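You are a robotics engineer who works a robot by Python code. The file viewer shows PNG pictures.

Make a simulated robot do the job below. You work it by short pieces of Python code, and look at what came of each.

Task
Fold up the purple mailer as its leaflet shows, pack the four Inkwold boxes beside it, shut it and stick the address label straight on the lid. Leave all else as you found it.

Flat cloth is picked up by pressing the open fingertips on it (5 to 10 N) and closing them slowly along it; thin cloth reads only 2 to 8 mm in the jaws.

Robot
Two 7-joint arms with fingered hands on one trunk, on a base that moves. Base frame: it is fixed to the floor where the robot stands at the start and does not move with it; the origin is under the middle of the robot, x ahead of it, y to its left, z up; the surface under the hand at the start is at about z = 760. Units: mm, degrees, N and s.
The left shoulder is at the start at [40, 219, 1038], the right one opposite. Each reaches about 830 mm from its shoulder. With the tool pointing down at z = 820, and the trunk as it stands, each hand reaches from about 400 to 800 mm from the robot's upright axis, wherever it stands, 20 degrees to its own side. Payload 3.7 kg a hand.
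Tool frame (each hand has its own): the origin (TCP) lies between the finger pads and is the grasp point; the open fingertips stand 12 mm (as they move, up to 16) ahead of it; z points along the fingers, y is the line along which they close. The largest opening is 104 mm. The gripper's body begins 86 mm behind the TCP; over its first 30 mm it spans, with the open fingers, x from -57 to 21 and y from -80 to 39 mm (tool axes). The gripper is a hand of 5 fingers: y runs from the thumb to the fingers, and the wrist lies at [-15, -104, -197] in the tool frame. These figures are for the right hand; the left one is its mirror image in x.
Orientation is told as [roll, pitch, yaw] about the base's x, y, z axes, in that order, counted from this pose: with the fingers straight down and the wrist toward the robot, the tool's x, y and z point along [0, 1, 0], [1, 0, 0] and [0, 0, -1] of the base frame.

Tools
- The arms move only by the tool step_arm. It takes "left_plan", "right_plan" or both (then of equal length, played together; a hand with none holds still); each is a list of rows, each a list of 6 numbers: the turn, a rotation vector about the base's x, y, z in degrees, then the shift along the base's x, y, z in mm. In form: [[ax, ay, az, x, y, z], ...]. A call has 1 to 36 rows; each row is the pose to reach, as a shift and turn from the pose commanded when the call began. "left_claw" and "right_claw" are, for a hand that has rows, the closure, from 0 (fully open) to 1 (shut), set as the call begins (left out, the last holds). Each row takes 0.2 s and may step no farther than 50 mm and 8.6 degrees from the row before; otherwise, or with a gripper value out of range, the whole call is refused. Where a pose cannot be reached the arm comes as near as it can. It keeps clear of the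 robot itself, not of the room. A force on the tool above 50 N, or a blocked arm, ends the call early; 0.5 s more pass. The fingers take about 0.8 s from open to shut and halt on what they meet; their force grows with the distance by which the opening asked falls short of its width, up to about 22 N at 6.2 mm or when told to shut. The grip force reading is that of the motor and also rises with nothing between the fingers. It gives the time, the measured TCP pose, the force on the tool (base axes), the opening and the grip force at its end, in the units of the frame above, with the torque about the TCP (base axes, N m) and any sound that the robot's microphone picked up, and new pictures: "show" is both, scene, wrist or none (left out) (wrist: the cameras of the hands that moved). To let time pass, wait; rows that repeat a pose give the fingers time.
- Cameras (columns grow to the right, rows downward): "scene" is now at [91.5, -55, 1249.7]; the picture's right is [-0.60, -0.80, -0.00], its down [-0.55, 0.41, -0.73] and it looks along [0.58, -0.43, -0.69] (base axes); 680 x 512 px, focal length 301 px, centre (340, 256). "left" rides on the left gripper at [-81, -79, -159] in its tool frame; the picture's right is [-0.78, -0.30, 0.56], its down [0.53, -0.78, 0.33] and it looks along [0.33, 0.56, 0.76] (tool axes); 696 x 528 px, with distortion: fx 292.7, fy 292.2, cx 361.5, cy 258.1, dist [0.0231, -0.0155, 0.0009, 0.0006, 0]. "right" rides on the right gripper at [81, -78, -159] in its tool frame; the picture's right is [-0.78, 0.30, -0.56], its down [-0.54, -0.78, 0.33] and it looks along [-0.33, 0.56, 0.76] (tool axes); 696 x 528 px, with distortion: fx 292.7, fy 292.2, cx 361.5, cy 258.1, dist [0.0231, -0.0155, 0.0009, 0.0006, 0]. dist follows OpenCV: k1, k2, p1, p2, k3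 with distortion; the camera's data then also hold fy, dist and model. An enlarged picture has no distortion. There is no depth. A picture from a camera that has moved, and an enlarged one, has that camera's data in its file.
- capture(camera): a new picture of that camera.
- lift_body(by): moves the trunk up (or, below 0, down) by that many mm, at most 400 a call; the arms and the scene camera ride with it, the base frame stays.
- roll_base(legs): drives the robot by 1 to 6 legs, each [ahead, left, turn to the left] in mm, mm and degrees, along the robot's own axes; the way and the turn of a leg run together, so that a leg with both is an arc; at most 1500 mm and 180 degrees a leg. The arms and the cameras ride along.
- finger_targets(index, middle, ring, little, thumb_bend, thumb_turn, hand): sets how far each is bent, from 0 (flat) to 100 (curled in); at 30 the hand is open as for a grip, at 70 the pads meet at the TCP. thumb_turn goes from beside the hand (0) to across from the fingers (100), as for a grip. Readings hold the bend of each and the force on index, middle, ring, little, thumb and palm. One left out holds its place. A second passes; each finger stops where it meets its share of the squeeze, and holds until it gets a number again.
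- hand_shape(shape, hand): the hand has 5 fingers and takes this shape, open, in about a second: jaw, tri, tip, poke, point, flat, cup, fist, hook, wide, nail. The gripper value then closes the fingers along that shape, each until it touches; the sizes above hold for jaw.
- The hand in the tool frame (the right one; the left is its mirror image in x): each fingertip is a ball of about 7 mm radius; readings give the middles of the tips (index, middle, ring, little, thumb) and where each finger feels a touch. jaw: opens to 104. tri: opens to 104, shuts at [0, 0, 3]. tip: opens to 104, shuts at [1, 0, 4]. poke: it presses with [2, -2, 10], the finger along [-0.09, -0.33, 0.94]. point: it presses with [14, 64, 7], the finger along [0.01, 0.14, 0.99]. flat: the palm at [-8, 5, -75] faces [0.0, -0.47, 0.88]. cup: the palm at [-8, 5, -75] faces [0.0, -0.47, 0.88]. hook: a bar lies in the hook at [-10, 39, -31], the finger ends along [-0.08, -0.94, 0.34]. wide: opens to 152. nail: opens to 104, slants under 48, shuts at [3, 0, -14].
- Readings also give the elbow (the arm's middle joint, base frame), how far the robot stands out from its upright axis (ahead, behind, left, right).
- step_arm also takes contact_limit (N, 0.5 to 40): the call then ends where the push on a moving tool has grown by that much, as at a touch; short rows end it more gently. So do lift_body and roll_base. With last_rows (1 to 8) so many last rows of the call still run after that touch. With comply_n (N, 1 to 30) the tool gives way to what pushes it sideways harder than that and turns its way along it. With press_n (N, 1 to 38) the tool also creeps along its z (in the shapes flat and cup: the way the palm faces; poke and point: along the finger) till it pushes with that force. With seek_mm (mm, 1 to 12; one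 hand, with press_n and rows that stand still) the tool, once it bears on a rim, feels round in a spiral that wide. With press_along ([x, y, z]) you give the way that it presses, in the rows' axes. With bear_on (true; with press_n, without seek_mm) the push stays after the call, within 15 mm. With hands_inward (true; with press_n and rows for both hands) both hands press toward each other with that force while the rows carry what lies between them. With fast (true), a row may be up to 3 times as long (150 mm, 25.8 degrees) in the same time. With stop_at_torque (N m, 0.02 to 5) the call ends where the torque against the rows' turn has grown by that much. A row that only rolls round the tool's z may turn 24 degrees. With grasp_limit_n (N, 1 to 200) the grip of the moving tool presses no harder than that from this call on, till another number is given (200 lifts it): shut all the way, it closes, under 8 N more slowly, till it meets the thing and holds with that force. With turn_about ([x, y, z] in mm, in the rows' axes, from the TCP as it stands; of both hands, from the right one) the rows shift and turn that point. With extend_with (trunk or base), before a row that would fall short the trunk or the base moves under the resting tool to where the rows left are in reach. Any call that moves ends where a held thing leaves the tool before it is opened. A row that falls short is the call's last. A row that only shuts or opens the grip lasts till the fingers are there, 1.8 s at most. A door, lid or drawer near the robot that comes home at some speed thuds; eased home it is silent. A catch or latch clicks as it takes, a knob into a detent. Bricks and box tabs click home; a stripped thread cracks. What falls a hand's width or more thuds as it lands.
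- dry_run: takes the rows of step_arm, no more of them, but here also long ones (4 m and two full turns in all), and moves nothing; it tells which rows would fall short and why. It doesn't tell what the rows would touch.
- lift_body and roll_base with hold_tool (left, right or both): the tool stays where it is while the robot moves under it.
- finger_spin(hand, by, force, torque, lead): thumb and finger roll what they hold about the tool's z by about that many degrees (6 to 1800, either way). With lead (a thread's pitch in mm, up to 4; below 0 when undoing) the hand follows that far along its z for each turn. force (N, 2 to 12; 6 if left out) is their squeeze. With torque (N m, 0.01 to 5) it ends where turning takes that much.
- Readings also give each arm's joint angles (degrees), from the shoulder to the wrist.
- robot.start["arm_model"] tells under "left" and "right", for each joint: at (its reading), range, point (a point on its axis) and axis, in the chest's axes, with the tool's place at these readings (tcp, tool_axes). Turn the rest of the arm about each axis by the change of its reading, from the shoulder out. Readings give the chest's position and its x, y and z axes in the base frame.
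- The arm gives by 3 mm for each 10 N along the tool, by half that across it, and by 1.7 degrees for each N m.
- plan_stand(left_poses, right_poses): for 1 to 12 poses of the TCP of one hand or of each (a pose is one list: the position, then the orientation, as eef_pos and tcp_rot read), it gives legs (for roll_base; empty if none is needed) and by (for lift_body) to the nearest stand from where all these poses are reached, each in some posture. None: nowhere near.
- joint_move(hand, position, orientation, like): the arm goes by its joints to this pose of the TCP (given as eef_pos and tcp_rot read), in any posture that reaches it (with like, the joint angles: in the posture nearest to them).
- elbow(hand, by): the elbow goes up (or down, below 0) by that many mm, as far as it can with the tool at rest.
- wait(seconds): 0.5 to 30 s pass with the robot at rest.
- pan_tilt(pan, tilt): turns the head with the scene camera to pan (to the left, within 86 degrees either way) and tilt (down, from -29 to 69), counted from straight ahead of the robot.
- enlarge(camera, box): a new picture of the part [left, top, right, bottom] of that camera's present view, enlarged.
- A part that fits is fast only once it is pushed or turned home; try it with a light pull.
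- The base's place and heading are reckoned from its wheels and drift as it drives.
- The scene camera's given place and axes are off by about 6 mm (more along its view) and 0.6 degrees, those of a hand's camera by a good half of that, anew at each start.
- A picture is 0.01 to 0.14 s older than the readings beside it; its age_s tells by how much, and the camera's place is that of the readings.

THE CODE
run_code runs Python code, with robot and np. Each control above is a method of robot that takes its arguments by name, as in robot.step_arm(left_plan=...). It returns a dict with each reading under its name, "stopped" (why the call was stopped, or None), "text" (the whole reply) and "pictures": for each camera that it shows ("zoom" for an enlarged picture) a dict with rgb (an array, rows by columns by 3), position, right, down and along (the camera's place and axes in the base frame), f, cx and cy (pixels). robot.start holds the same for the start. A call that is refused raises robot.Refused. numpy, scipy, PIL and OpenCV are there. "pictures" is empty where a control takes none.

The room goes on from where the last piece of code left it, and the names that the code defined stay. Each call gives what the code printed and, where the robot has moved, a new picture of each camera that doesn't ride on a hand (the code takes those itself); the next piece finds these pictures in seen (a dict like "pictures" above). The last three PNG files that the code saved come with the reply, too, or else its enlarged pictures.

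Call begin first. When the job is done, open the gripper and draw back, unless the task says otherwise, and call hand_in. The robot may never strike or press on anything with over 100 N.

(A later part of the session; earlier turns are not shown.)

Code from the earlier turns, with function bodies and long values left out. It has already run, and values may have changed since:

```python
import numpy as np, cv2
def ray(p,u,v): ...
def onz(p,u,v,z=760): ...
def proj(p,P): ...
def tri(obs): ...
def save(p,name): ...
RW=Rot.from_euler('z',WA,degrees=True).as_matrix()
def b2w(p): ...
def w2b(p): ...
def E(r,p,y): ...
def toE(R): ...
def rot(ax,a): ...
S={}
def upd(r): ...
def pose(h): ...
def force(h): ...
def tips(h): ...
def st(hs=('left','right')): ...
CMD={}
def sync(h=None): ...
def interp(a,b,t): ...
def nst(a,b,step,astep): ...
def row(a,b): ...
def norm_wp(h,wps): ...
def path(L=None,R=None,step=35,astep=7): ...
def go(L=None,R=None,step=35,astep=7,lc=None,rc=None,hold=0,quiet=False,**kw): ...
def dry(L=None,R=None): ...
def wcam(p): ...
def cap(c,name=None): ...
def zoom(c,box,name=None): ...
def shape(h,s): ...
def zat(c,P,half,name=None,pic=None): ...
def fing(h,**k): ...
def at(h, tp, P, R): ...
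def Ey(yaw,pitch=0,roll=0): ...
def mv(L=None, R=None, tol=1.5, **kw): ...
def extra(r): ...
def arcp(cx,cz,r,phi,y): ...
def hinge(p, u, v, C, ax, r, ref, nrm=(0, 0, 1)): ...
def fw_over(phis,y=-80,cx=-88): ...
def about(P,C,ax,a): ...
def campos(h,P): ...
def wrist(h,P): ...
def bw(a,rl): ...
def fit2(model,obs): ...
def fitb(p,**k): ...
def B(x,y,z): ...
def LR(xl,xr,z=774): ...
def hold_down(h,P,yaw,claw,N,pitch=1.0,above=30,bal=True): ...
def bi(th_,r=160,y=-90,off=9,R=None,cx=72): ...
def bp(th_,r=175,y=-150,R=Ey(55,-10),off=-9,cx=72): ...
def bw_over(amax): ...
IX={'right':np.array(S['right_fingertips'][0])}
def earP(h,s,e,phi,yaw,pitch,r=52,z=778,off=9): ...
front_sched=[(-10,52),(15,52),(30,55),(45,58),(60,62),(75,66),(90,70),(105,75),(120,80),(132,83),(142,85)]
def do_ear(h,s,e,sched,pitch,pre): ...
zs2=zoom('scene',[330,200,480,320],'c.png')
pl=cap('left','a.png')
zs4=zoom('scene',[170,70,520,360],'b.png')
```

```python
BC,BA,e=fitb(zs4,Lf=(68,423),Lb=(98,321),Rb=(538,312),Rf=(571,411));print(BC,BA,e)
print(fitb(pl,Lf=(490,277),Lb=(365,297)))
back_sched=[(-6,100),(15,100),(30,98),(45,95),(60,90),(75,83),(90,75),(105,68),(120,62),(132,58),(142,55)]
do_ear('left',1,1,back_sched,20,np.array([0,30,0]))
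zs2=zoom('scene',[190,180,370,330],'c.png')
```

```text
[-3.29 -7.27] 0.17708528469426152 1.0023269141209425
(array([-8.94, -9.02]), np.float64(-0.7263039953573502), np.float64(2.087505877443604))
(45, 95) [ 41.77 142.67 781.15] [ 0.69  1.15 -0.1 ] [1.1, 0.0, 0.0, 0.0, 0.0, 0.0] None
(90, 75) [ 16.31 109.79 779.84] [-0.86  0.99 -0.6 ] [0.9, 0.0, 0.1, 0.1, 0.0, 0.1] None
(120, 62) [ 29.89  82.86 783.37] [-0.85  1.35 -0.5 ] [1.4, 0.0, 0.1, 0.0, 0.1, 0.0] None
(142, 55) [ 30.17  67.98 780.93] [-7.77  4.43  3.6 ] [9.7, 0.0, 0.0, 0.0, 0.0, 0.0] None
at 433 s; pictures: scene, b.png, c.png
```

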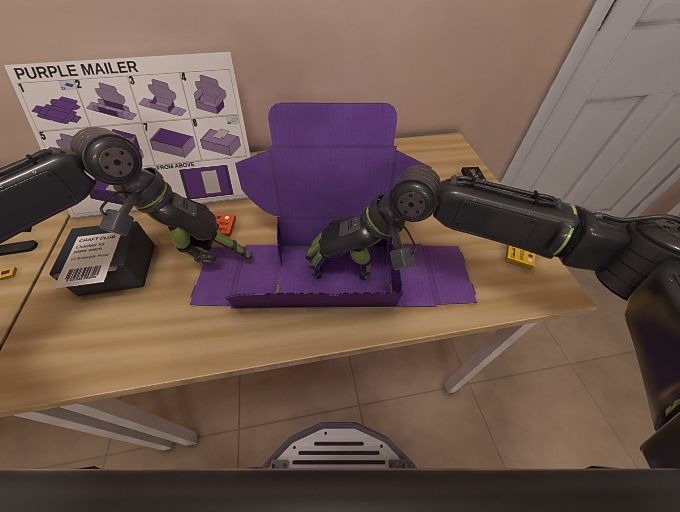

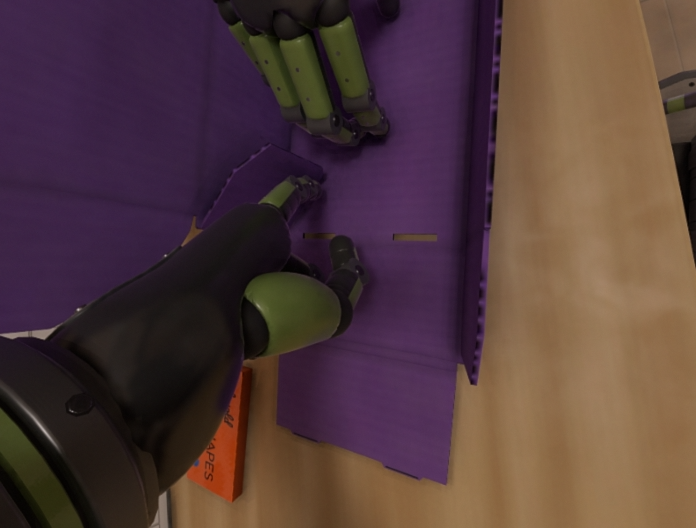

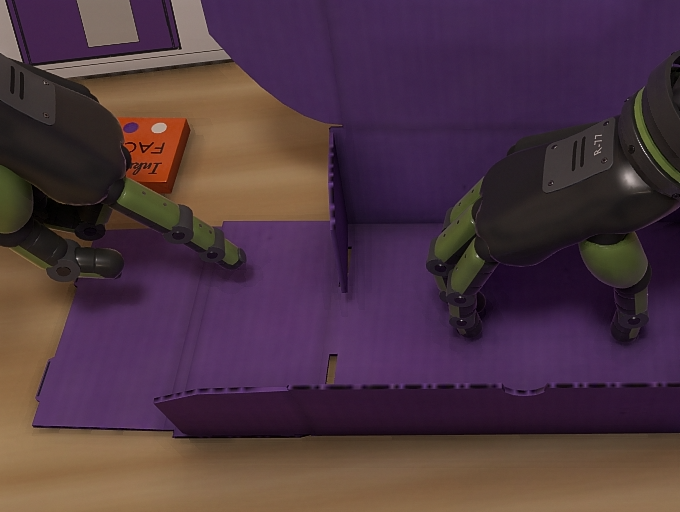

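```python
zs4=zoom('scene',[170,70,520,360],'a.png')
print(onz(zs2,33,427,762),onz(zs2,78,229,762),onz(zs2,173,437,762),onz(zs2,224,222,762))
BC,BA,e=fit2([(-68,266),(-75,189),(75,189)],[onz(zs2,33,427,762),onz(zs2,173,437,762),onz(zs2,224,222,762)]);print(BC,BA,e)
front_sched=[(-14,52),(15,52),(30,55),(45,58),(60,62),(75,66),(90,70),(105,75),(118,80),(127,83),(135,85)]
mv(L=([-20,290,880],Ey(-60,25)),quiet=True)
do_ear('left',1,-1,front_sched,25,np.array([-12,25,0]))
zs2=zoom('scene',[190,180,370,330],'c.png')
```

```text
[-65.97 258.74 762.  ] [ 73.17 269.83 762.  ] [-73.84 181.94 762.  ] [ 76.73 179.82 762.  ]
[-1.03 -8.1 ] -0.7123482637517712 0.4185327700189845
(45, 58) [-40.78 143.68 778.73] [-0.56  1.07  0.4 ] [1.0, 0.0, 0.1, 0.0, 0.0, 0.0] None
(90, 70) [-17.26 110.1  775.27] [ 1.05 -0.16  0.8 ] [0.6, 0.1, 0.1, 0.1, 0.1, 0.0] None
(118, 80) [-18.85  79.79 780.28] [-0.18  0.48  0.  ] [0.6, 0.1, 0.1, 0.0, 0.1, 0.0] None
(135, 85) [-28.35  64.14 779.14] [0.13 0.91 0.  ] [1.0, 0.1, 0.0, 0.0, 0.0, 0.0] None
at 452 s; pictures: scene, a.png, b.png, c.png
```

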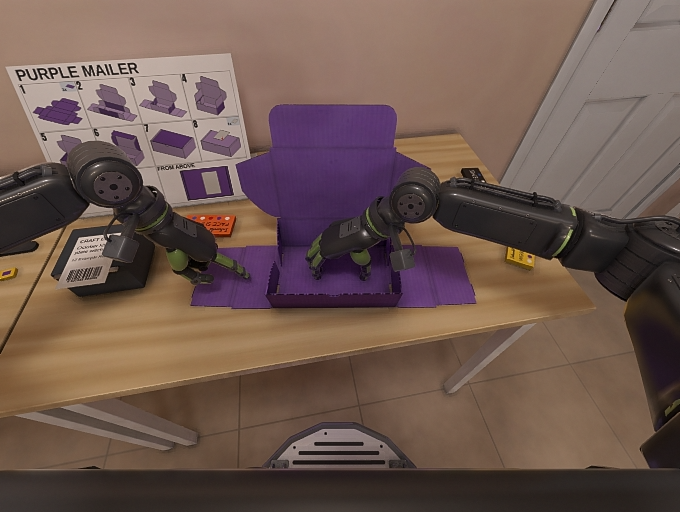

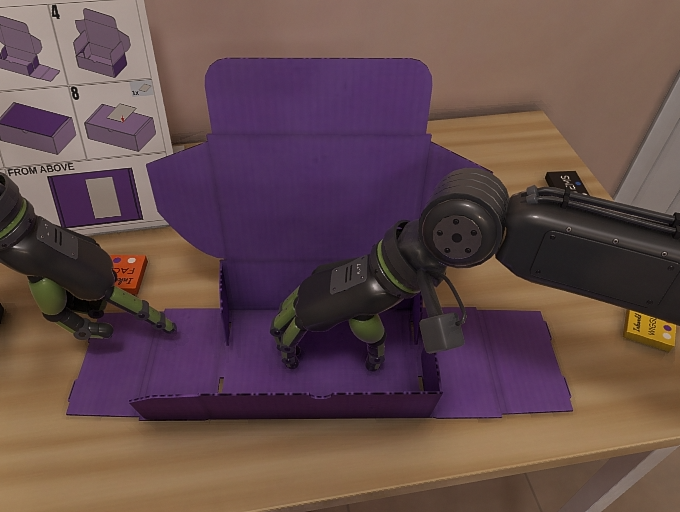

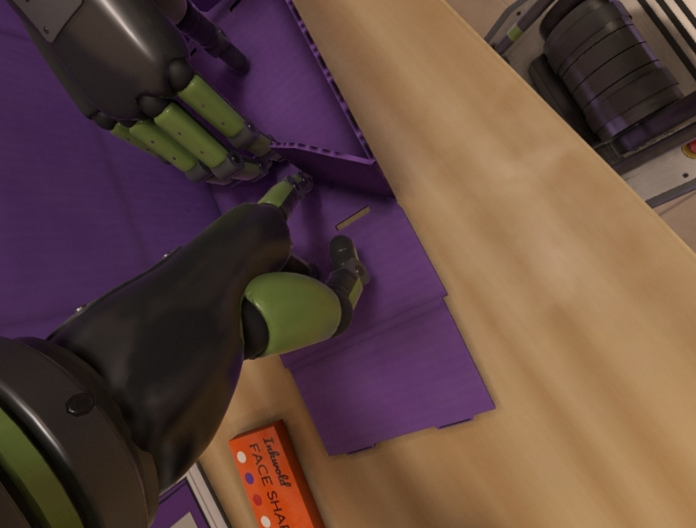

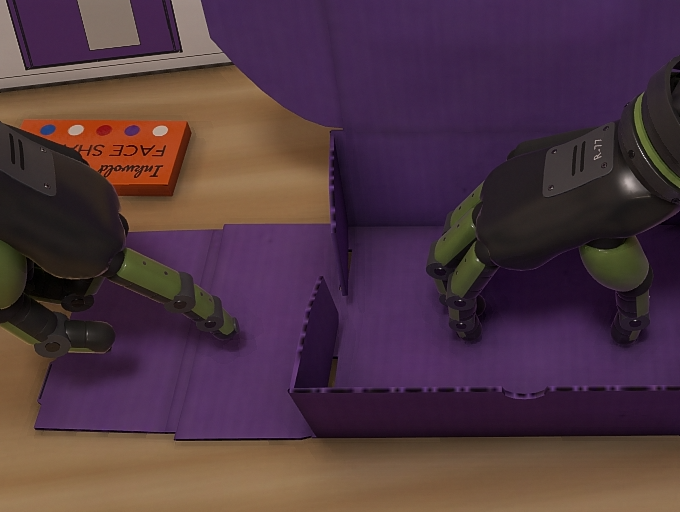

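```python
RL=Ey(-62,15)
p0=at('left',IX['left'],B(-112,92,820),RL);p1=at('left',IX['left'],B(-81,92,820),RL)
dry(L=[(p0[0]+[0,90,30],RL),p0,p1])
mv(L=[(CMD['left'][0]+[0,40,70],None),(p0[0]+[0,90,40],RL),p0],quiet=True)
go(L=p1,step=3,contact_limit=3)
print(tips('left')[0])
go(L=p0,step=10,quiet=True)
mv(L=[(p0[0]+[0,90,40],RL),([-20,300,880],Ey(-85,0))],quiet=True)
zs2=zoom('scene',[190,180,370,330],'c.png')
pl=cap('left','a.png')
```

```text
every row is in reach
left fingertips at the last pose, as now bent (base frame): [[394.0, -408.0, 819.0], [422.0, -319.0, 877.0], [438.0, -318.0, 884.0], [449.0, -320.0, 887.0], [393.0, -345.0, 838.0]]
  >> left_touch: [[-7.2, 99.7, -19.5], -, -, -, -]
  >> right_touch: [-, [-7.5, 43.5, 11.8], -, -, [3.7, -49.7, 10.8]]
left p [-122.   176.4  822.8] e [  0.   14.7 -62. ] F [-2.   0.2 -0.8] w 46.7 ff [2.1, 0.1, 0.0, 0.1, 0.1, 0.0] j [ 82  68 -83 136  84 -69   7]
STOPPED: stopped in row 11 (left hand): the force on the tool changed by as much as was asked; the commanded pose now lies on the row's line, as far along as the tool got
[-86.61  88.89 817.71]
at 464 s; pictures: scene, c.png, a.png
```

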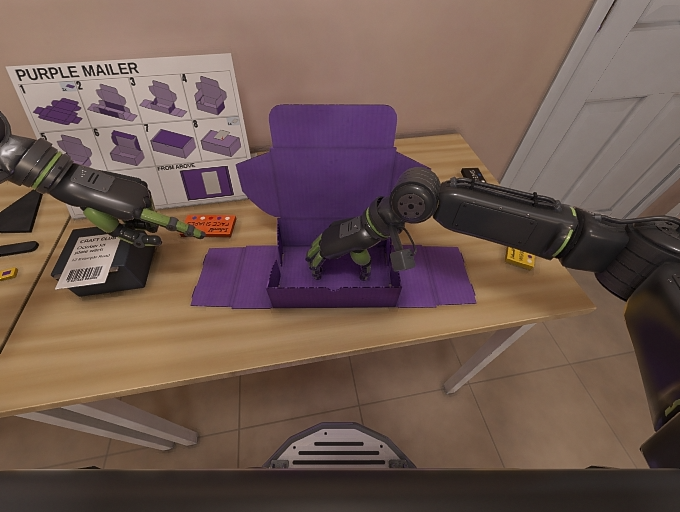

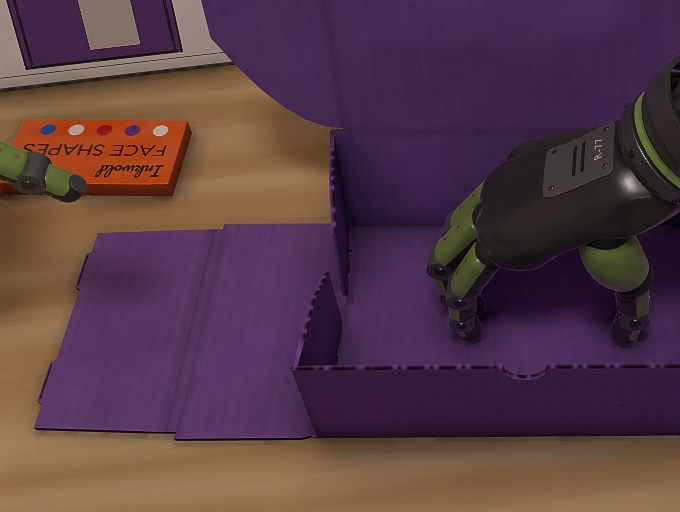

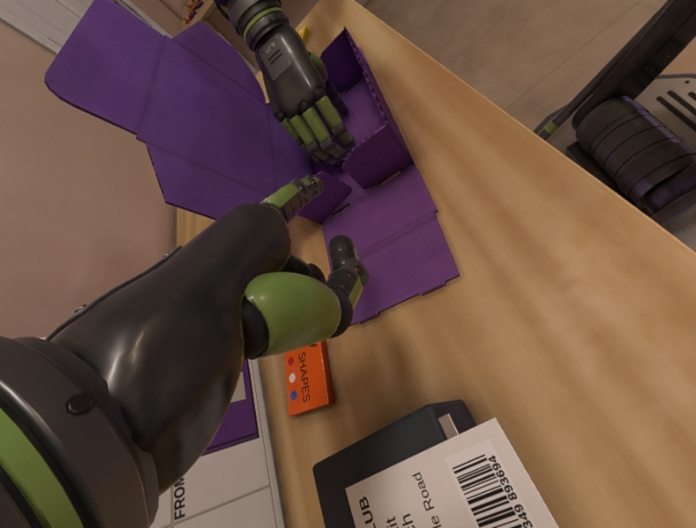

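```python
zd=zoom('scene',[40,200,250,310],'a.png')
ps=cap('scene')
print(onz(ps,143,290,760),onz(ps,155,252,760))
print(onz(pl,476,424,760))
```

```text
[-28.28 361.42 760.  ] [ 65.86 371.47 760.  ]
[-29.11 377.55 760.  ]
at 464 s; pictures: a.png
```

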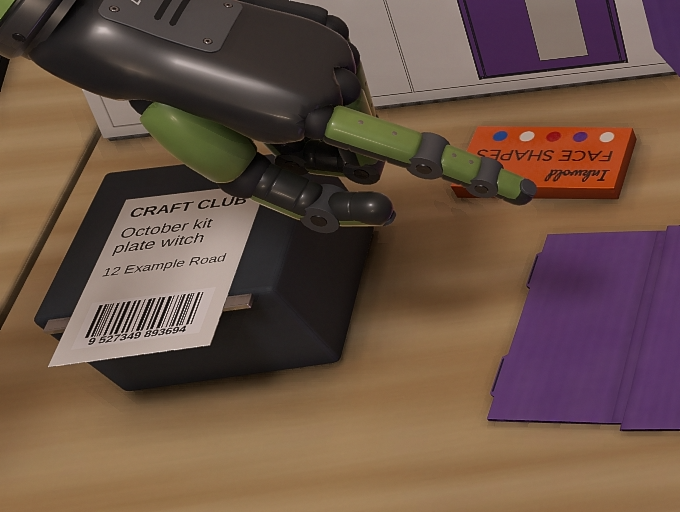

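```python
TH={}
def scoop_shape(h):
    K=lambda w:{('L' if h=='left' else 'R'):w}
    shape(h,'nail'); go(**K((None,)),**{('lc' if h=='left' else 'rc'):0.62},hold=6,quiet=True)
    upd(robot.wait(seconds=1.0))
    fing(h,index=1,middle=1,ring=1,little=1); upd(robot.wait(seconds=3.5))
    print(S[h+'_fingertips'],S[h+'_bend']); TH[h]=np.array(S[h+'_fingertips'][4])
scoop_shape('left')
RL=Ey(-90+BA,-3)
T=lambda y,z,R=RL,x=-3: at('left',TH['left'],B(x,y,z),R)
mv(L=[T(283,830),T(283,780)],quiet=True)
print(tips('left'))
go(L=T(283,760),step=2,contact_limit=1.5)
print(tips('left')[4])
cap('left','a.png')
```

```text
[[-11.1, 94.1, -21.4], [10.5, 85.6, -8.6], [30.6, 78.4, -12.1], [48.5, 62.0, -27.4], [-1.0, -28.1, -14.8]] [3.0, 14.0, 17.0, 24.0, 43.0, 93.0]
[[-13.56 153.46 794.17]
 [  8.4  142.62 790.35]
 [ 29.41 151.06 794.23]
 [ 50.77 173.23 806.93]
 [ -1.63 275.44 779.05]]
  >> right_touch: [-, [-8.4, 43.7, 12.1], -, -, [4.1, -49.5, 11.2]]
left p [ -0.5 245.5 755.1] e [  0.2  -3.3 -90.8] F [0.5 0.7 0. ] w 108.5 ff [0.1, 0.0, 0.0, 0.0, 0.1, 0.0] j [ 66  64 -78  92 118 -64 -74]
STOPPED: stopped in row 8 (left hand): the force on the tool changed by as much as was asked; the commanded pose now lies on the row's line, as far along as the tool got
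[ -1.13 274.46 768.25]
at 478 s; pictures: scene, a.png
```

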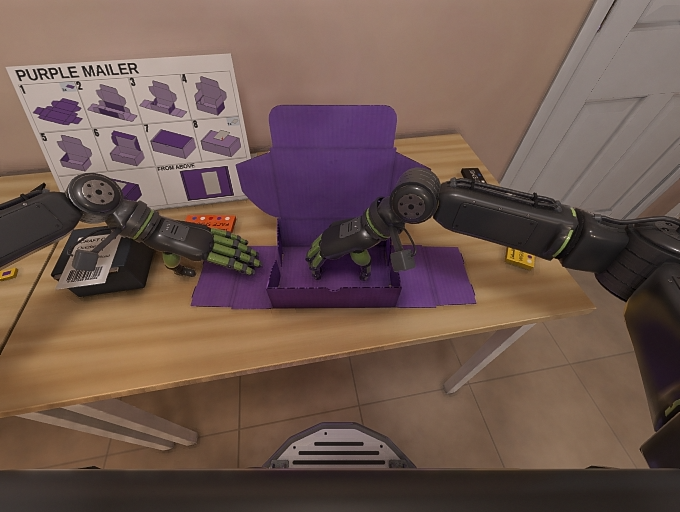

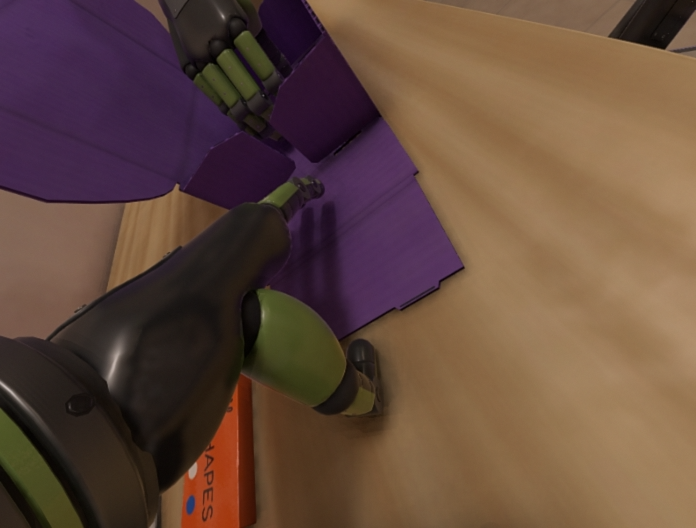

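```python
def wv(v): return list(RW@np.array(v,float))
p=CMD['left'][0].copy()
go(L=(p+[0,-18,-0.6],None),step=2,contact_limit=4)
print(tips('left')[4])
p=CMD['left'][0].copy()
go(L=[(p+[0,0,0.5],None),(p+[0,-3,32],None)],step=2,press_n=5,press_along=wv([0,-1,0]))
print(tips('left')[4])
cap('left','a.png');cap('right','b.png')
```

```text
>> left_touch: [-, -, -, -, [-1.5, -29.1, -8.1]]
  >> right_touch: [-, [-8.0, 44.0, 12.2], -, -, [4.3, -50.0, 10.7]]
left p [ -0.6 235.6 756.2] e [  0.2  -3.2 -90.8] F [-0.4  0.8  2.6] w 108.7 ff [0.0, 0.0, 0.1, 0.0, 3.1, 0.0] j [ 66  64 -78  93 117 -64 -72]
STOPPED: stopped in row 9 (left hand): the force on the tool changed by as much as was asked; the commanded pose now lies on the row's line, as far along as the tool got
[ -1.2  264.45 769.4 ]
  >> left_touch: [-, -, -, -, [4.6, -23.4, -7.7]]
  >> right_touch: [-, [-8.3, 44.4, 12.9], -, -, [3.4, -49.3, 10.9]]
left p [ -1.  230.1 784.9] e [ -0.   -3.2 -91.2] F [0.1 2.9 0.7] w 109.2 ff [0.0, 0.0, 0.1, 0.0, 2.9, 0.1] j [ 68  64 -76  95 117 -67 -69]
[ -1.25 260.58 796.62]
at 484 s; pictures: scene, a.png, b.png
```

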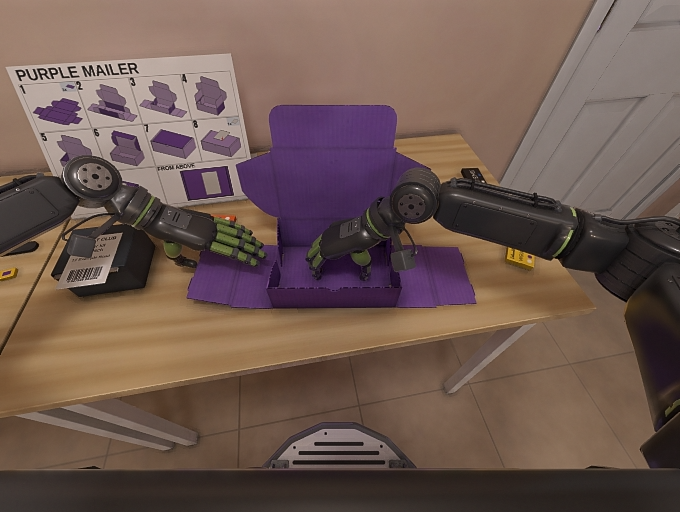

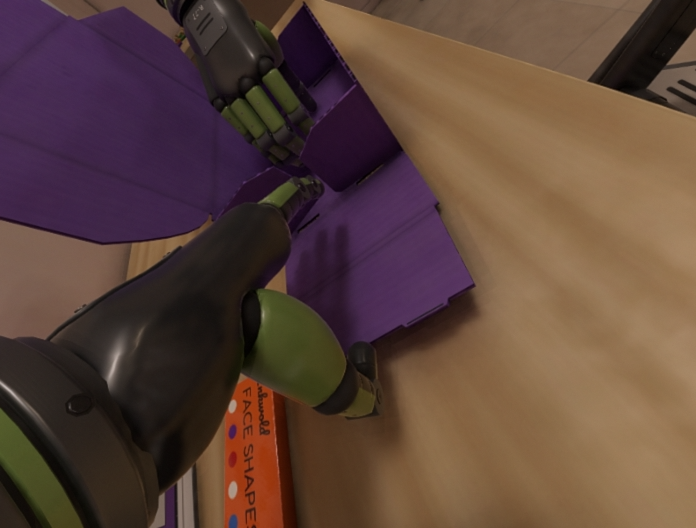

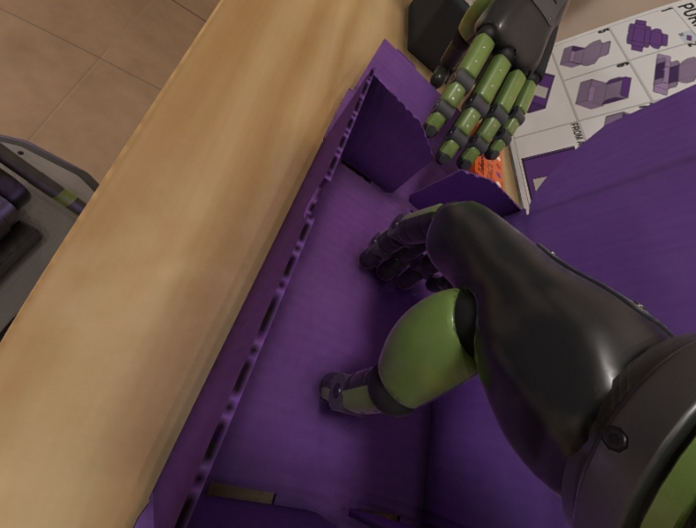

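```python
t=b2w(w2b(tips('left')[4]))
def Tw(P,R): return at('left',TH['left'],P,R)
sync('left');t0=CMD['left'][0]+CMD['left'][1]@TH['left']
go(L=[Tw(t0+[0,-4,14],Ey(-91,-9)),Tw(t0+[0,-14,32],Ey(-91,-14))],step=2.5,press_n=4,press_along=wv([0,-1,-0.2]))
print(tips('left'))
cap('left','a.png');zoom('scene',[170,180,350,330],'b.png')
```

```text
>> right_touch: [-, [-7.7, 44.0, 12.5], -, -, [4.1, -48.7, 10.4]]
left p [ -0.6 198.5 820.4] e [ -0.1 -13.7 -90.8] F [ 0.1 -1.3  0.3] w 108.6 ff [0.0, 0.0, 0.0, 0.0, 0.0, 0.0] j [ 66  64 -72  96 127 -65 -71]
[[-12.93 112.1  865.1 ]
 [  9.   100.71 863.13]
 [ 30.04 109.69 865.26]
 [ 51.5  133.76 873.58]
 [ -0.91 229.28 828.76]]
at 488 s; pictures: scene, a.png, b.png
```

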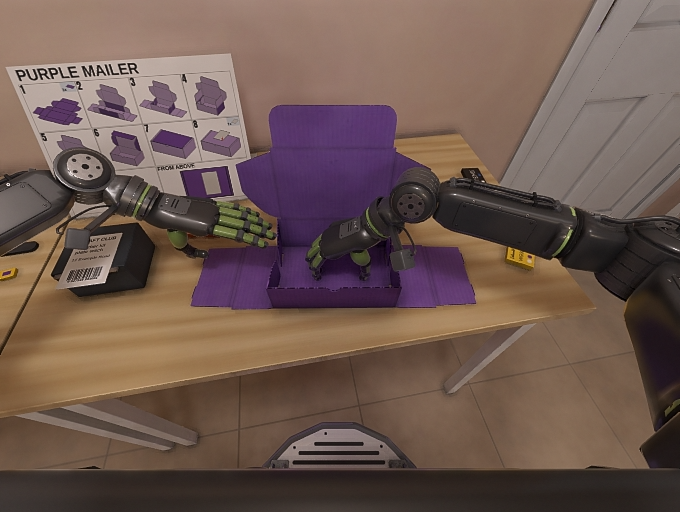

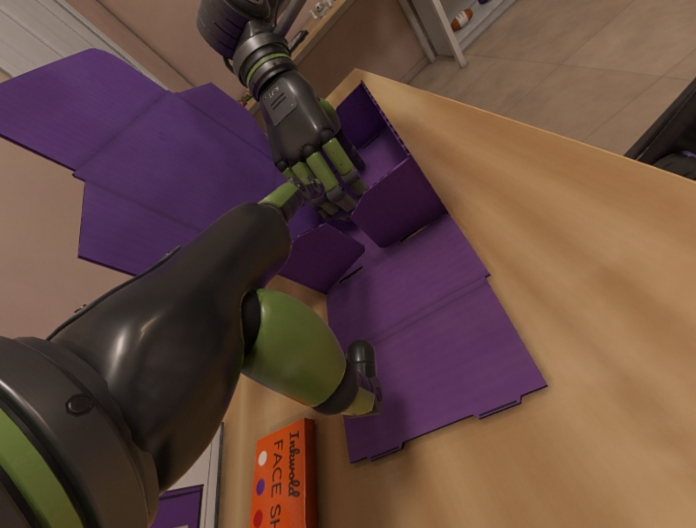

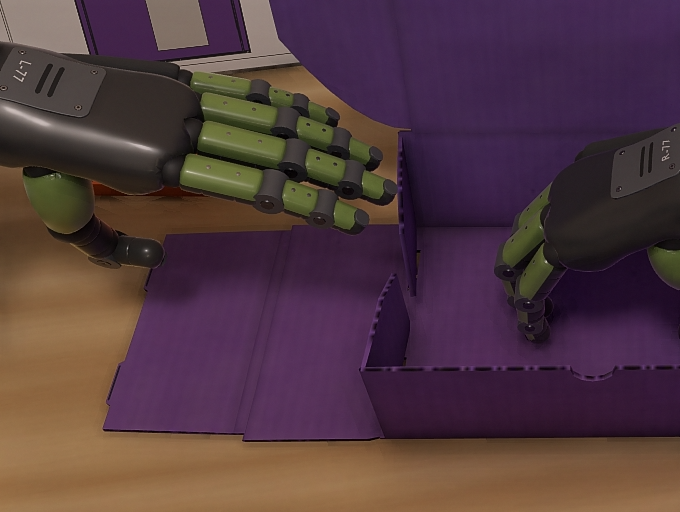

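```python
mv(L=[T(283,830),T(280,780)],quiet=True)
go(L=T(280,765),step=2,contact_limit=2,quiet=True)
print(tips('left')[4])
p=CMD['left'][0].copy()
go(L=(p+[0,-16,0.3],None),step=2,contact_limit=4)
print(tips('left')[4])
sync('left');t0=CMD['left'][0]+CMD['left'][1]@TH['left']
go(L=[Tw(t0+[0,0,0.5],RL),Tw(t0+[0,-2,22],Ey(-91,-1))],step=2,press_n=5,press_along=wv([0,-1,0]))
print(tips('left')[4])
for k in range(3):
    if S['left_finger forces'][4]<0.5: break
    sync('left');t0=CMD['left'][0]+CMD['left'][1]@TH['left']
    go(L=[Tw(t0+[0,-2-k,12],Ey(-91,2+3*k))],step=2,press_n=5,press_along=wv([0,-1,-0.15*(k+1)]))
    print(tips('left')[[1,4]])
cap('left','a.png');zoom('scene',[170,180,350,330],'b.png')
```

```text
[ -1.32 271.84 767.52]
  >> left_touch: [-, -, -, -, [3.0, -24.3, -7.6]]
  >> right_touch: [-, [-8.2, 44.3, 11.7], -, -, [4.5, -49.9, 11.3]]
left p [  0.3 234.9 755.1] e [  0.1  -3.  -90.7] F [-0.1  3.1  1.2] w 109.3 ff [0.0, 0.0, 0.0, 0.0, 3.1, 0.1] j [ 63  63 -74  93 116 -65 -72]
STOPPED: stopped in row 7 (left hand): the force on the tool changed by as much as was asked; the commanded pose now lies on the row's line, as far along as the tool got
[ -0.44 264.9  768.95]
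  >> left_touch: [-, -, -, -, [4.2, -22.8, -7.3]]
  >> right_touch: [-, [-8.1, 43.9, 12.4], -, -, [3.0, -48.3, 10.6]]
left p [  0.9 232.1 774.7] e [ -0.3  -1.1 -91.2] F [0.3 4.8 0.3] w 109.9 ff [0.1, 0.0, 0.0, 0.0, 3.3, 0.1] j [ 66  63 -74  95 114 -68 -67]
[  1.3  261.26 787.64]
  >> left_touch: [-, -, -, -, [3.8, -23.6, -7.9]]
  >> right_touch: [-, [-7.8, 43.9, 12.5], -, -, [4.0, -48.6, 11.0]]
left p [  0.6 230.1 784.9] e [  0.2   2.1 -91. ] F [-0.7  3.8  0.4] w 109.9 ff [0.0, 0.0, 0.0, 0.0, 4.2, 0.0] j [ 68  62 -74  97 110 -69 -62]
[[  9.61 124.36 799.48]
 [  0.77 258.53 799.45]]
  >> left_touch: [-, -, -, -, [3.3, -23.2, -7.7]]
  >> right_touch: [-, [-8.0, 44.2, 12.3], -, -, [4.2, -48.5, 11.0]]
left p [  1.4 226.7 795.2] e [ -0.4   4.9 -90.7] F [0.3 4.2 0.8] w 109.8 ff [0.0, 0.0, 0.0, 0.0, 3.7, 0.0] j [ 70  61 -74  98 108 -71 -58]
[[ 11.1  120.4  804.49]
 [  1.5  254.35 811.12]]
  >> left_touch: [-, -, -, -, [4.1, -23.0, -7.9]]
  >> right_touch: [-, [-8.7, 44.0, 11.2], -, -, [3.7, -48.6, 10.2]]
left p [  0.6 222.2 806.3] e [  0.2   7.9 -90.9] F [0.1 4.1 1.1] w 109.8 ff [0.0, 0.0, 0.1, 0.1, 3.5, 0.0] j [ 72  60 -75 100 104 -73 -54]
[[  9.81 115.54 810.13]
 [  0.72 249.01 823.64]]
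at 502 s; pictures: scene, a.png, b.png
```

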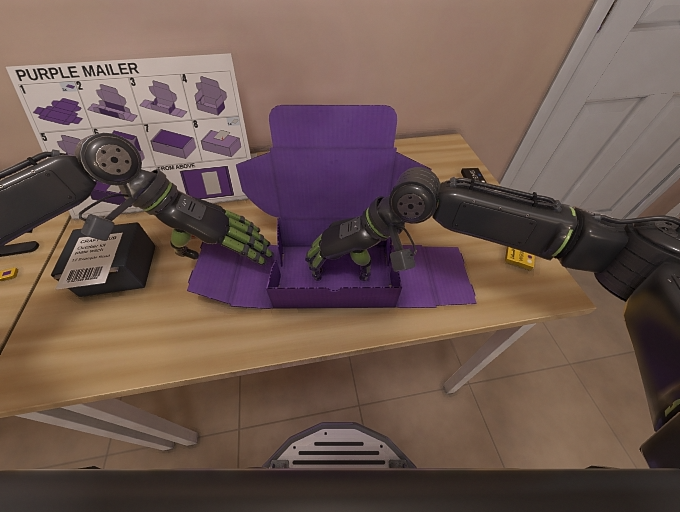

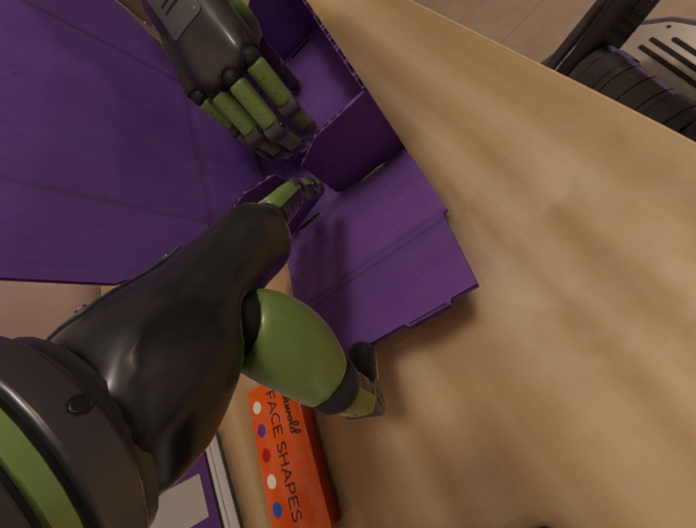

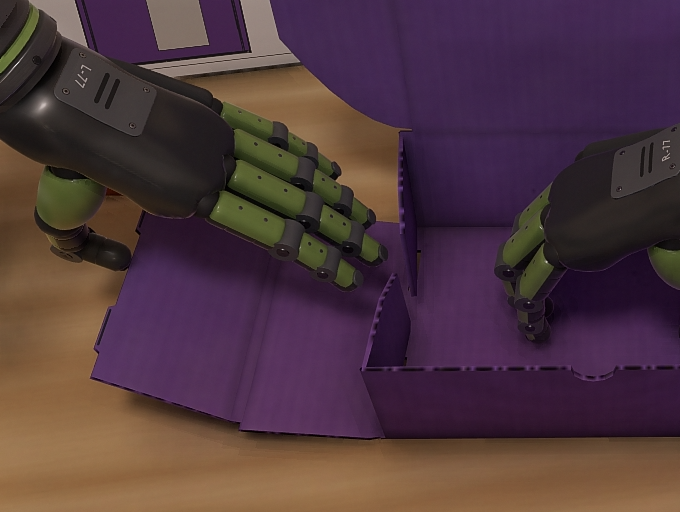

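```python
sync('left');t0=CMD['left'][0]+CMD['left'][1]@TH['left']
go(L=[Tw(t0+[0,-7,20],Ey(-91,5))],step=2,press_n=5,press_along=wv([0,-1,-0.5]))
print(tips('left')[[1,4]])
go(L=[Tw(t0+[0,0,0],Ey(-91,3)),Tw(t0+[0,22,-15],Ey(-91,-3)),Tw(t0+[0,38,-20],Ey(-91,-5))],step=8,quiet=True)
pl=cap('left','a.png');zs2=zoom('scene',[170,180,350,330],'b.png')
```

```text
>> right_touch: [-, [-7.7, 44.1, 12.4], -, -, [4.4, -48.3, 11.0]]
left p [  1.5 199.4 819.8] e [  0.2   5.1 -91.6] F [-0.5 -0.2  0.3] w 108.8 ff [0.0, 0.1, 0.0, 0.0, 0.0, 0.0] j [ 73  59 -73 101 106 -73 -53]
[[  9.37  92.87 828.83]
 [  0.8  225.87 836.92]]
at 508 s; pictures: scene, a.png, b.png
```

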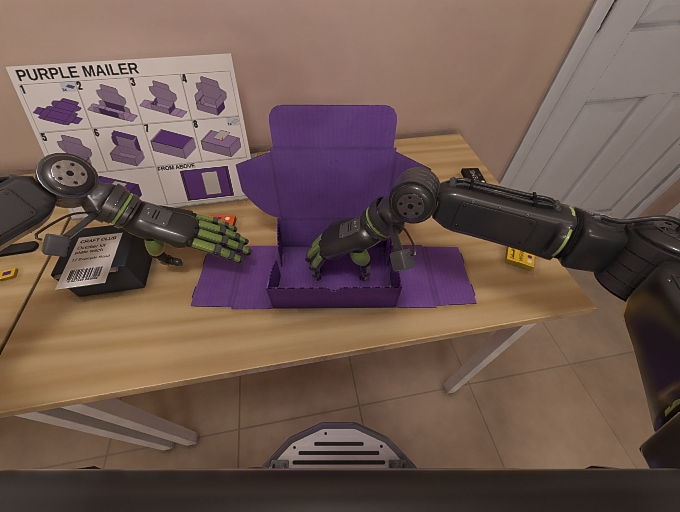

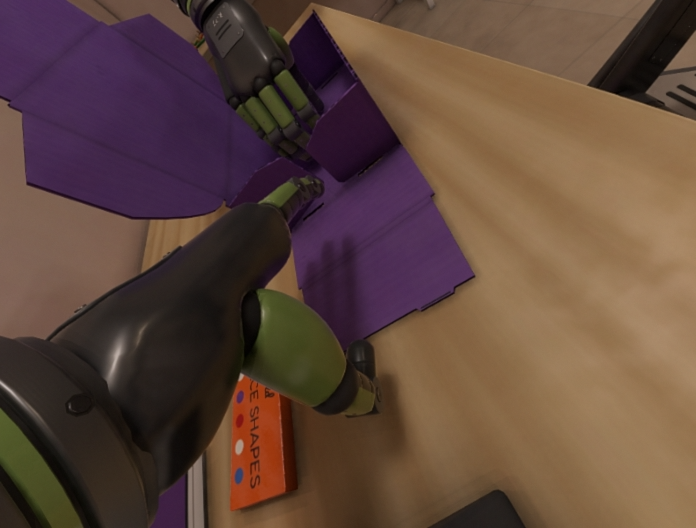

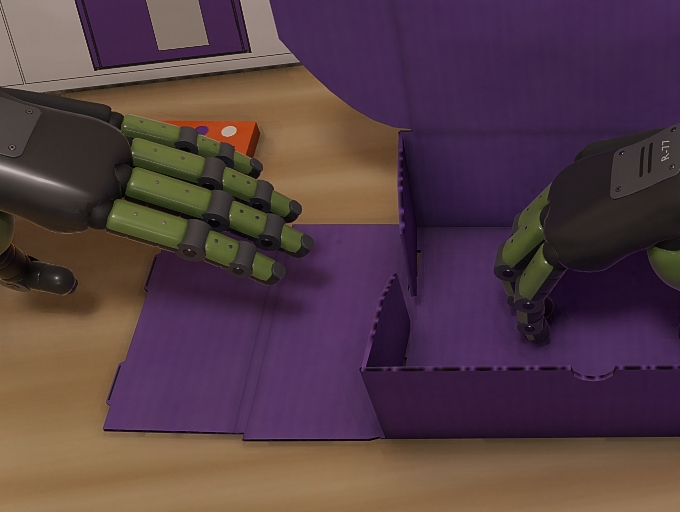

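```python
mv(L=T(295,790,Ey(-91,-8),x=-25),quiet=True)
sync('right')
go(R=(CMD['right'][0]+[0,0,105],None),quiet=True)
g=B(-76.5,35,812)
dry(R=[([-50,0,885],Ey(40,0)),(g+[0,0,65],Ey(0,0)),(g,Ey(0,0)),(g+[12,0,45],Ey(0,12))])
```

```text
every row is in reach
right fingertips at the last pose, as now bent (base frame): [[413.0, -478.0, 833.0], [403.0, -493.0, 833.0], [396.0, -509.0, 836.0], [391.0, -523.0, 848.0], [338.0, -439.0, 853.0]]
at 510 s; pictures: scene
```

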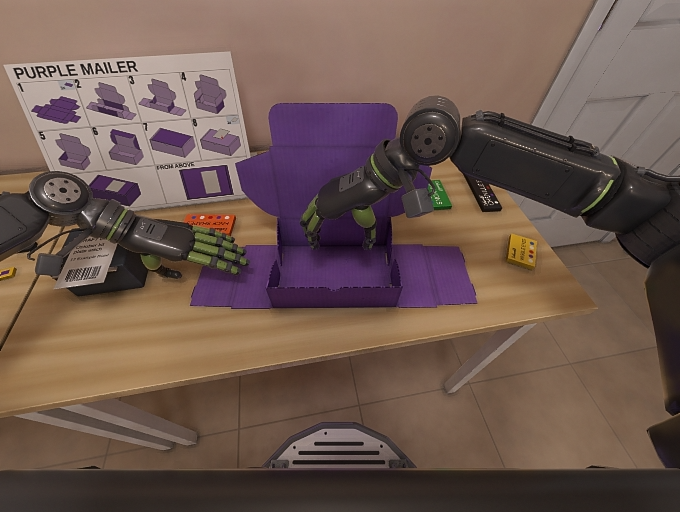

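```python
mv(R=[([-50,0,885],Ey(40,0)),(g+[0,0,65],Ey(-2,0))],rc=0.55,quiet=True)
mv(R=(g+[1,0,0],None))
go(R=(None,),rc=1.0,hold=4,grasp_limit_n=200)
go(R=(g+[12,0,45],Ey(-2,10)),step=8,astep=3)
pl=cap('left','a.png')
```

```text
right p [-77.   28.3 811.5] e [-0.1 -0.3 -2. ] F [ 0.4 -0.8 -0.3] w 46.3 ff [0.0, 0.0, 0.0, 0.1, 0.1, 0.0] j [ 89   8 -99 121  50 -99 114]
  >> right_touch: [[6.4, 0.4, 3.7], [-10.2, -1.4, 1.2], [-27.5, -3.1, 1.1], -, [-0.2, -2.9, 2.7]]
right p [-77.   28.4 811.6] e [-0.1 -0.3 -1.9] F [ 0.3 -0.3  0.5] w 0.0 ff [13.3, 3.6, 3.4, 0.0, 20.2, 0.1] j [ 89   8 -99 121  50 -99 114]
  >> right_touch: [[4.8, 1.0, 3.5], [-9.7, -1.8, 2.6], [-25.9, -4.5, 0.8], -, [0.8, -2.9, 2.4]]
right p [-67.4  27.2 859.7] e [ 0.  10.  -1.9] F [ 0.2 -0.6 -1. ] w 0.0 ff [14.0, 3.3, 2.1, 0.0, 19.1, 0.1] j [ 93  11 -90 115  66 -96 104]
at 521 s; pictures: scene, a.png
```

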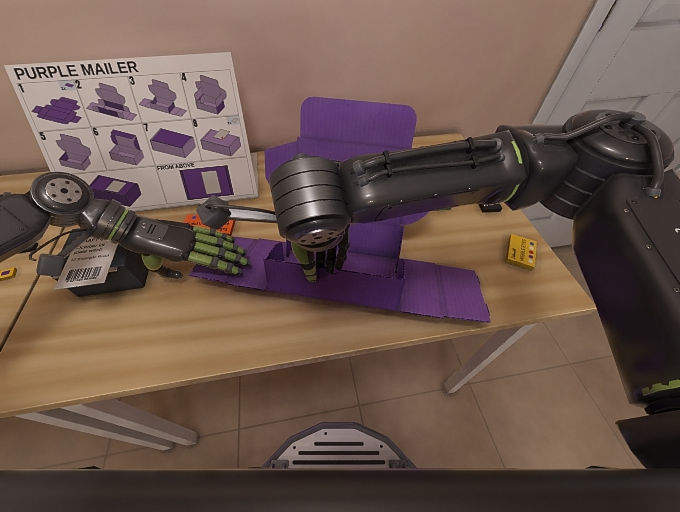

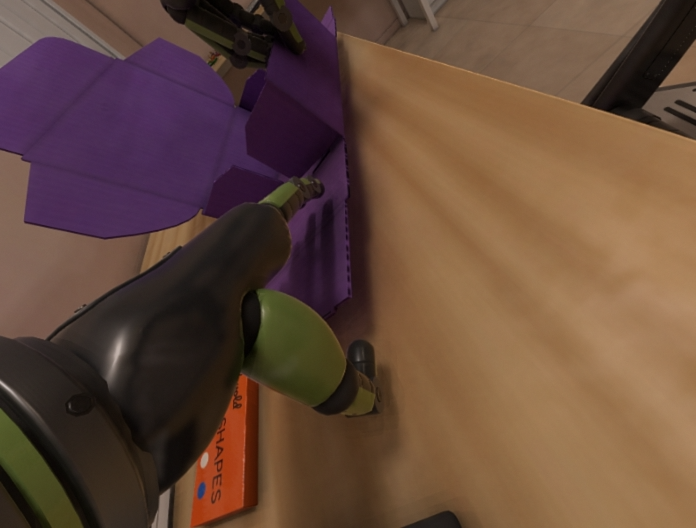

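```python
go(R=(None,Ey(7,10)),astep=2)
pl=cap('left','a.png');zs2=zoom('scene',[150,160,520,340],'b.png')
st('left')
```

```text
>> right_touch: [[5.1, 1.2, 4.5], [-10.0, -1.5, 2.3], [-25.6, -5.0, -0.5], -, [0.7, -2.1, 3.1]]
right p [-67.1  27.2 859.8] e [0.  9.6 7. ] F [-0.1 -0.2  0.9] w 0.0 ff [15.8, 3.0, 1.9, 0.1, 20.7, 0.1] j [ 93  13 -90 117  65 -92  95]
left p [-20.7 256.7 777.8] e [  0.   -8.  -91.1] F [0.2 1.1 0.4] w 108.8 ff [0.0, 0.0, 0.0, 0.0, 0.0, 0.1] j [ 61  70 -71  96 123 -67 -77]
at 522 s; pictures: scene, a.png, b.png
```

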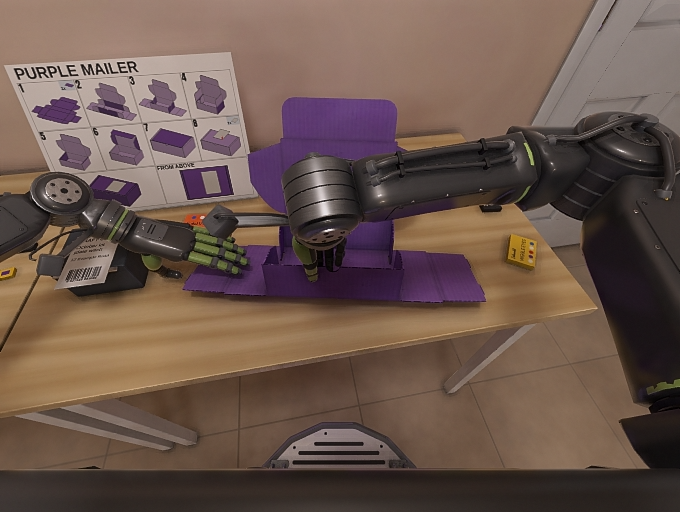

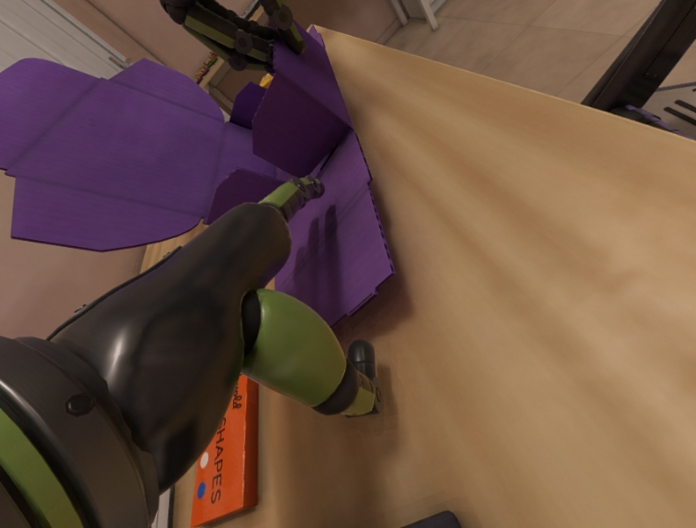

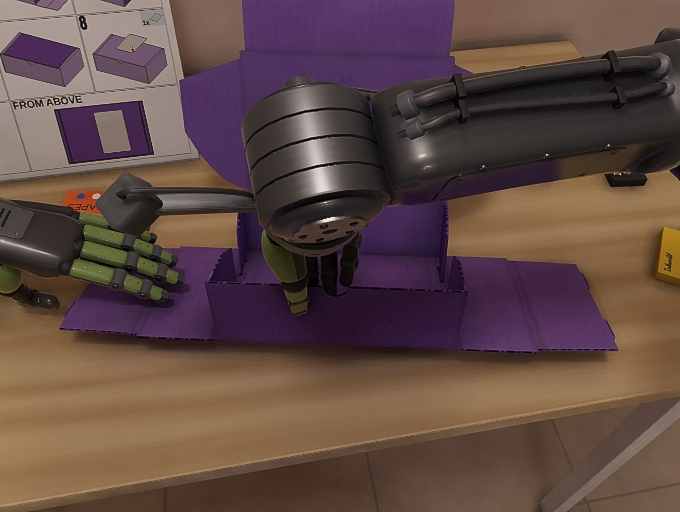

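```python
print(tri([(pl,396,272),(zs2,60,329)]))
RL=Ey(-91,-20)
mv(L=Tw([-28,285,783],RL),quiet=True)
go(R=(CMD['right'][0]+[4,0,13],Ey(9,12)),astep=2,step=6,quiet=True)
go(L=Tw([-28,240,781],RL),step=4,contact_limit=2.5)
print(tips('left'))
pl=cap('left','a.png')
```

```text
(array([-56.42, 260.3 , 800.94]), [1.187571282708339, 1.1875712827082767])
  >> left_touch: [-, -, -, -, [1.5, -39.8, -29.4]]
  >> right_touch: [[6.4, 1.0, 4.4], [-10.4, -1.9, 2.6], [-26.5, -4.0, 0.0], -, [-0.7, -4.2, 3.0]]
left p [-29.4 214.4 777.5] e [  0.1 -19.9 -91. ] F [-1.   1.5  0.3] w 108.9 ff [0.0, 0.0, 0.0, 0.0, 1.3, 0.1] j [ 54  69 -67  96 134 -62 -84]
STOPPED: stopped in row 12 (left hand): the force on the tool changed by as much as was asked; the commanded pose now lies on the row's line, as far along as the tool got
[[-42.1  133.4  831.25]
 [-20.19 121.81 830.56]
 [  0.86 130.91 831.74]
 [ 22.37 155.69 837.46]
 [-30.33 245.7  781.82]]
at 529 s; pictures: scene, a.png
```

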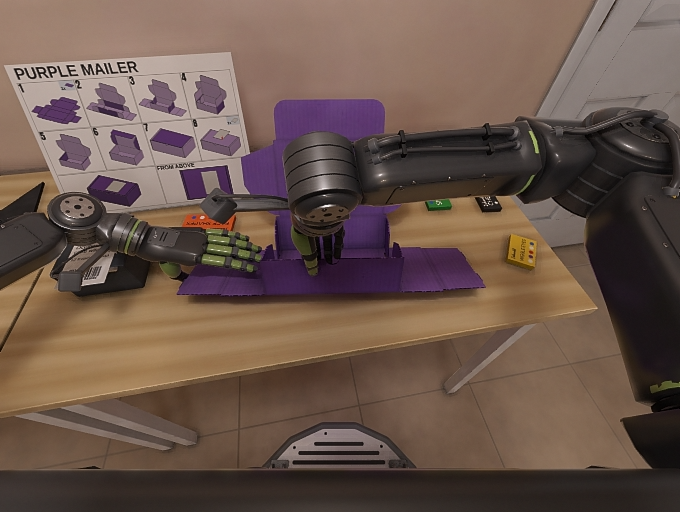

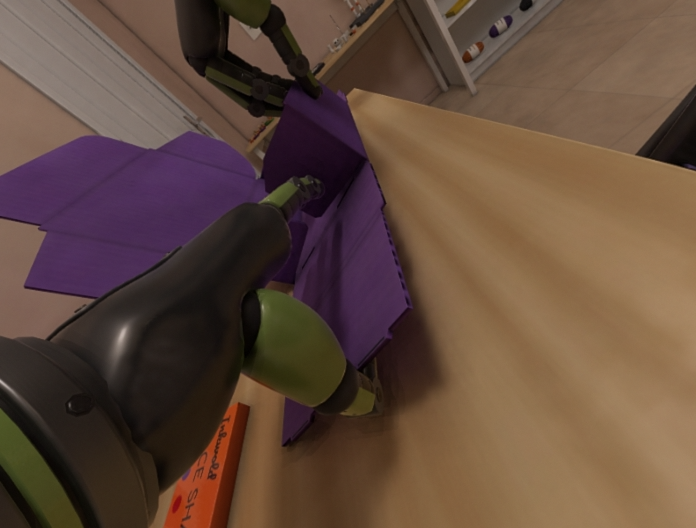

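```python
sync('right')
go(R=(g+[1,0,8],Ey(9,1)),step=6,astep=2,quiet=True)
go(R=(g+[1,0,-3],Ey(9,0)),step=2,contact_limit=2)
go(R=(None,),rc=0.55,hold=3,quiet=True)
mv(R=[(g+[0,0,65],Ey(9,0)),([-45,-20,885],Ey(50,0)),([-22,-48,880],Ey(85,0))],quiet=True)
hold_down('right',[-20,-48,0],86,0.5,20,pitch=0,above=45)
pl=cap('left','a.png');zs2=zoom('scene',[150,160,520,340],'b.png')
st('left')
```

```text
>> left_touch: [-, -, -, -, [-1.7, -23.9, -21.6]]
  >> right_touch: [[5.8, -0.6, 3.6], [-9.8, -1.3, 1.7], [-27.4, -4.1, 0.5], -, [-1.0, -4.1, 3.1]]
right p [-75.   29.4 819.9] e [-0.2  0.9  9. ] F [0.5 0.4 1.4] w 0.0 ff [14.9, 2.6, 2.6, 0.0, 20.1, 0.1] j [ 89  12 -97 123  50 -92 102]
STOPPED: stopped in row 3 (right hand): the force on the tool changed by as much as was asked; the commanded pose now lies on the row's line, as far along as the tool got
[7.6, 0.9, 0.0, 0.0, 11.7, 0.0] 0
right p [-19.3 -45.4 773.8] e [-0.1 -0.2 85.8] F [-1.7 -2.5 20.2] w 52.3 ff [7.6, 0.9, 0.0, 0.0, 11.7, 0.0] j [ 76  37 -88 103  93 -52 -27]
[[-23.53 -12.94 769.8 ]
 [ -5.5  -11.85 769.24]
 [ 10.31 -13.53 774.07]
 [ 25.46 -13.18 785.7 ]
 [-21.75 -80.25 769.88]]
left p [-30.7 213.5 778.7] e [  0.3 -19.9 -91.1] F [ 1.2  0.7 -0.8] w 108.7 ff [0.1, 0.0, 0.0, 0.1, 0.7, 0.0] j [ 53  68 -67  96 134 -62 -84]
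at 544 s; pictures: scene, a.png, b.png
```

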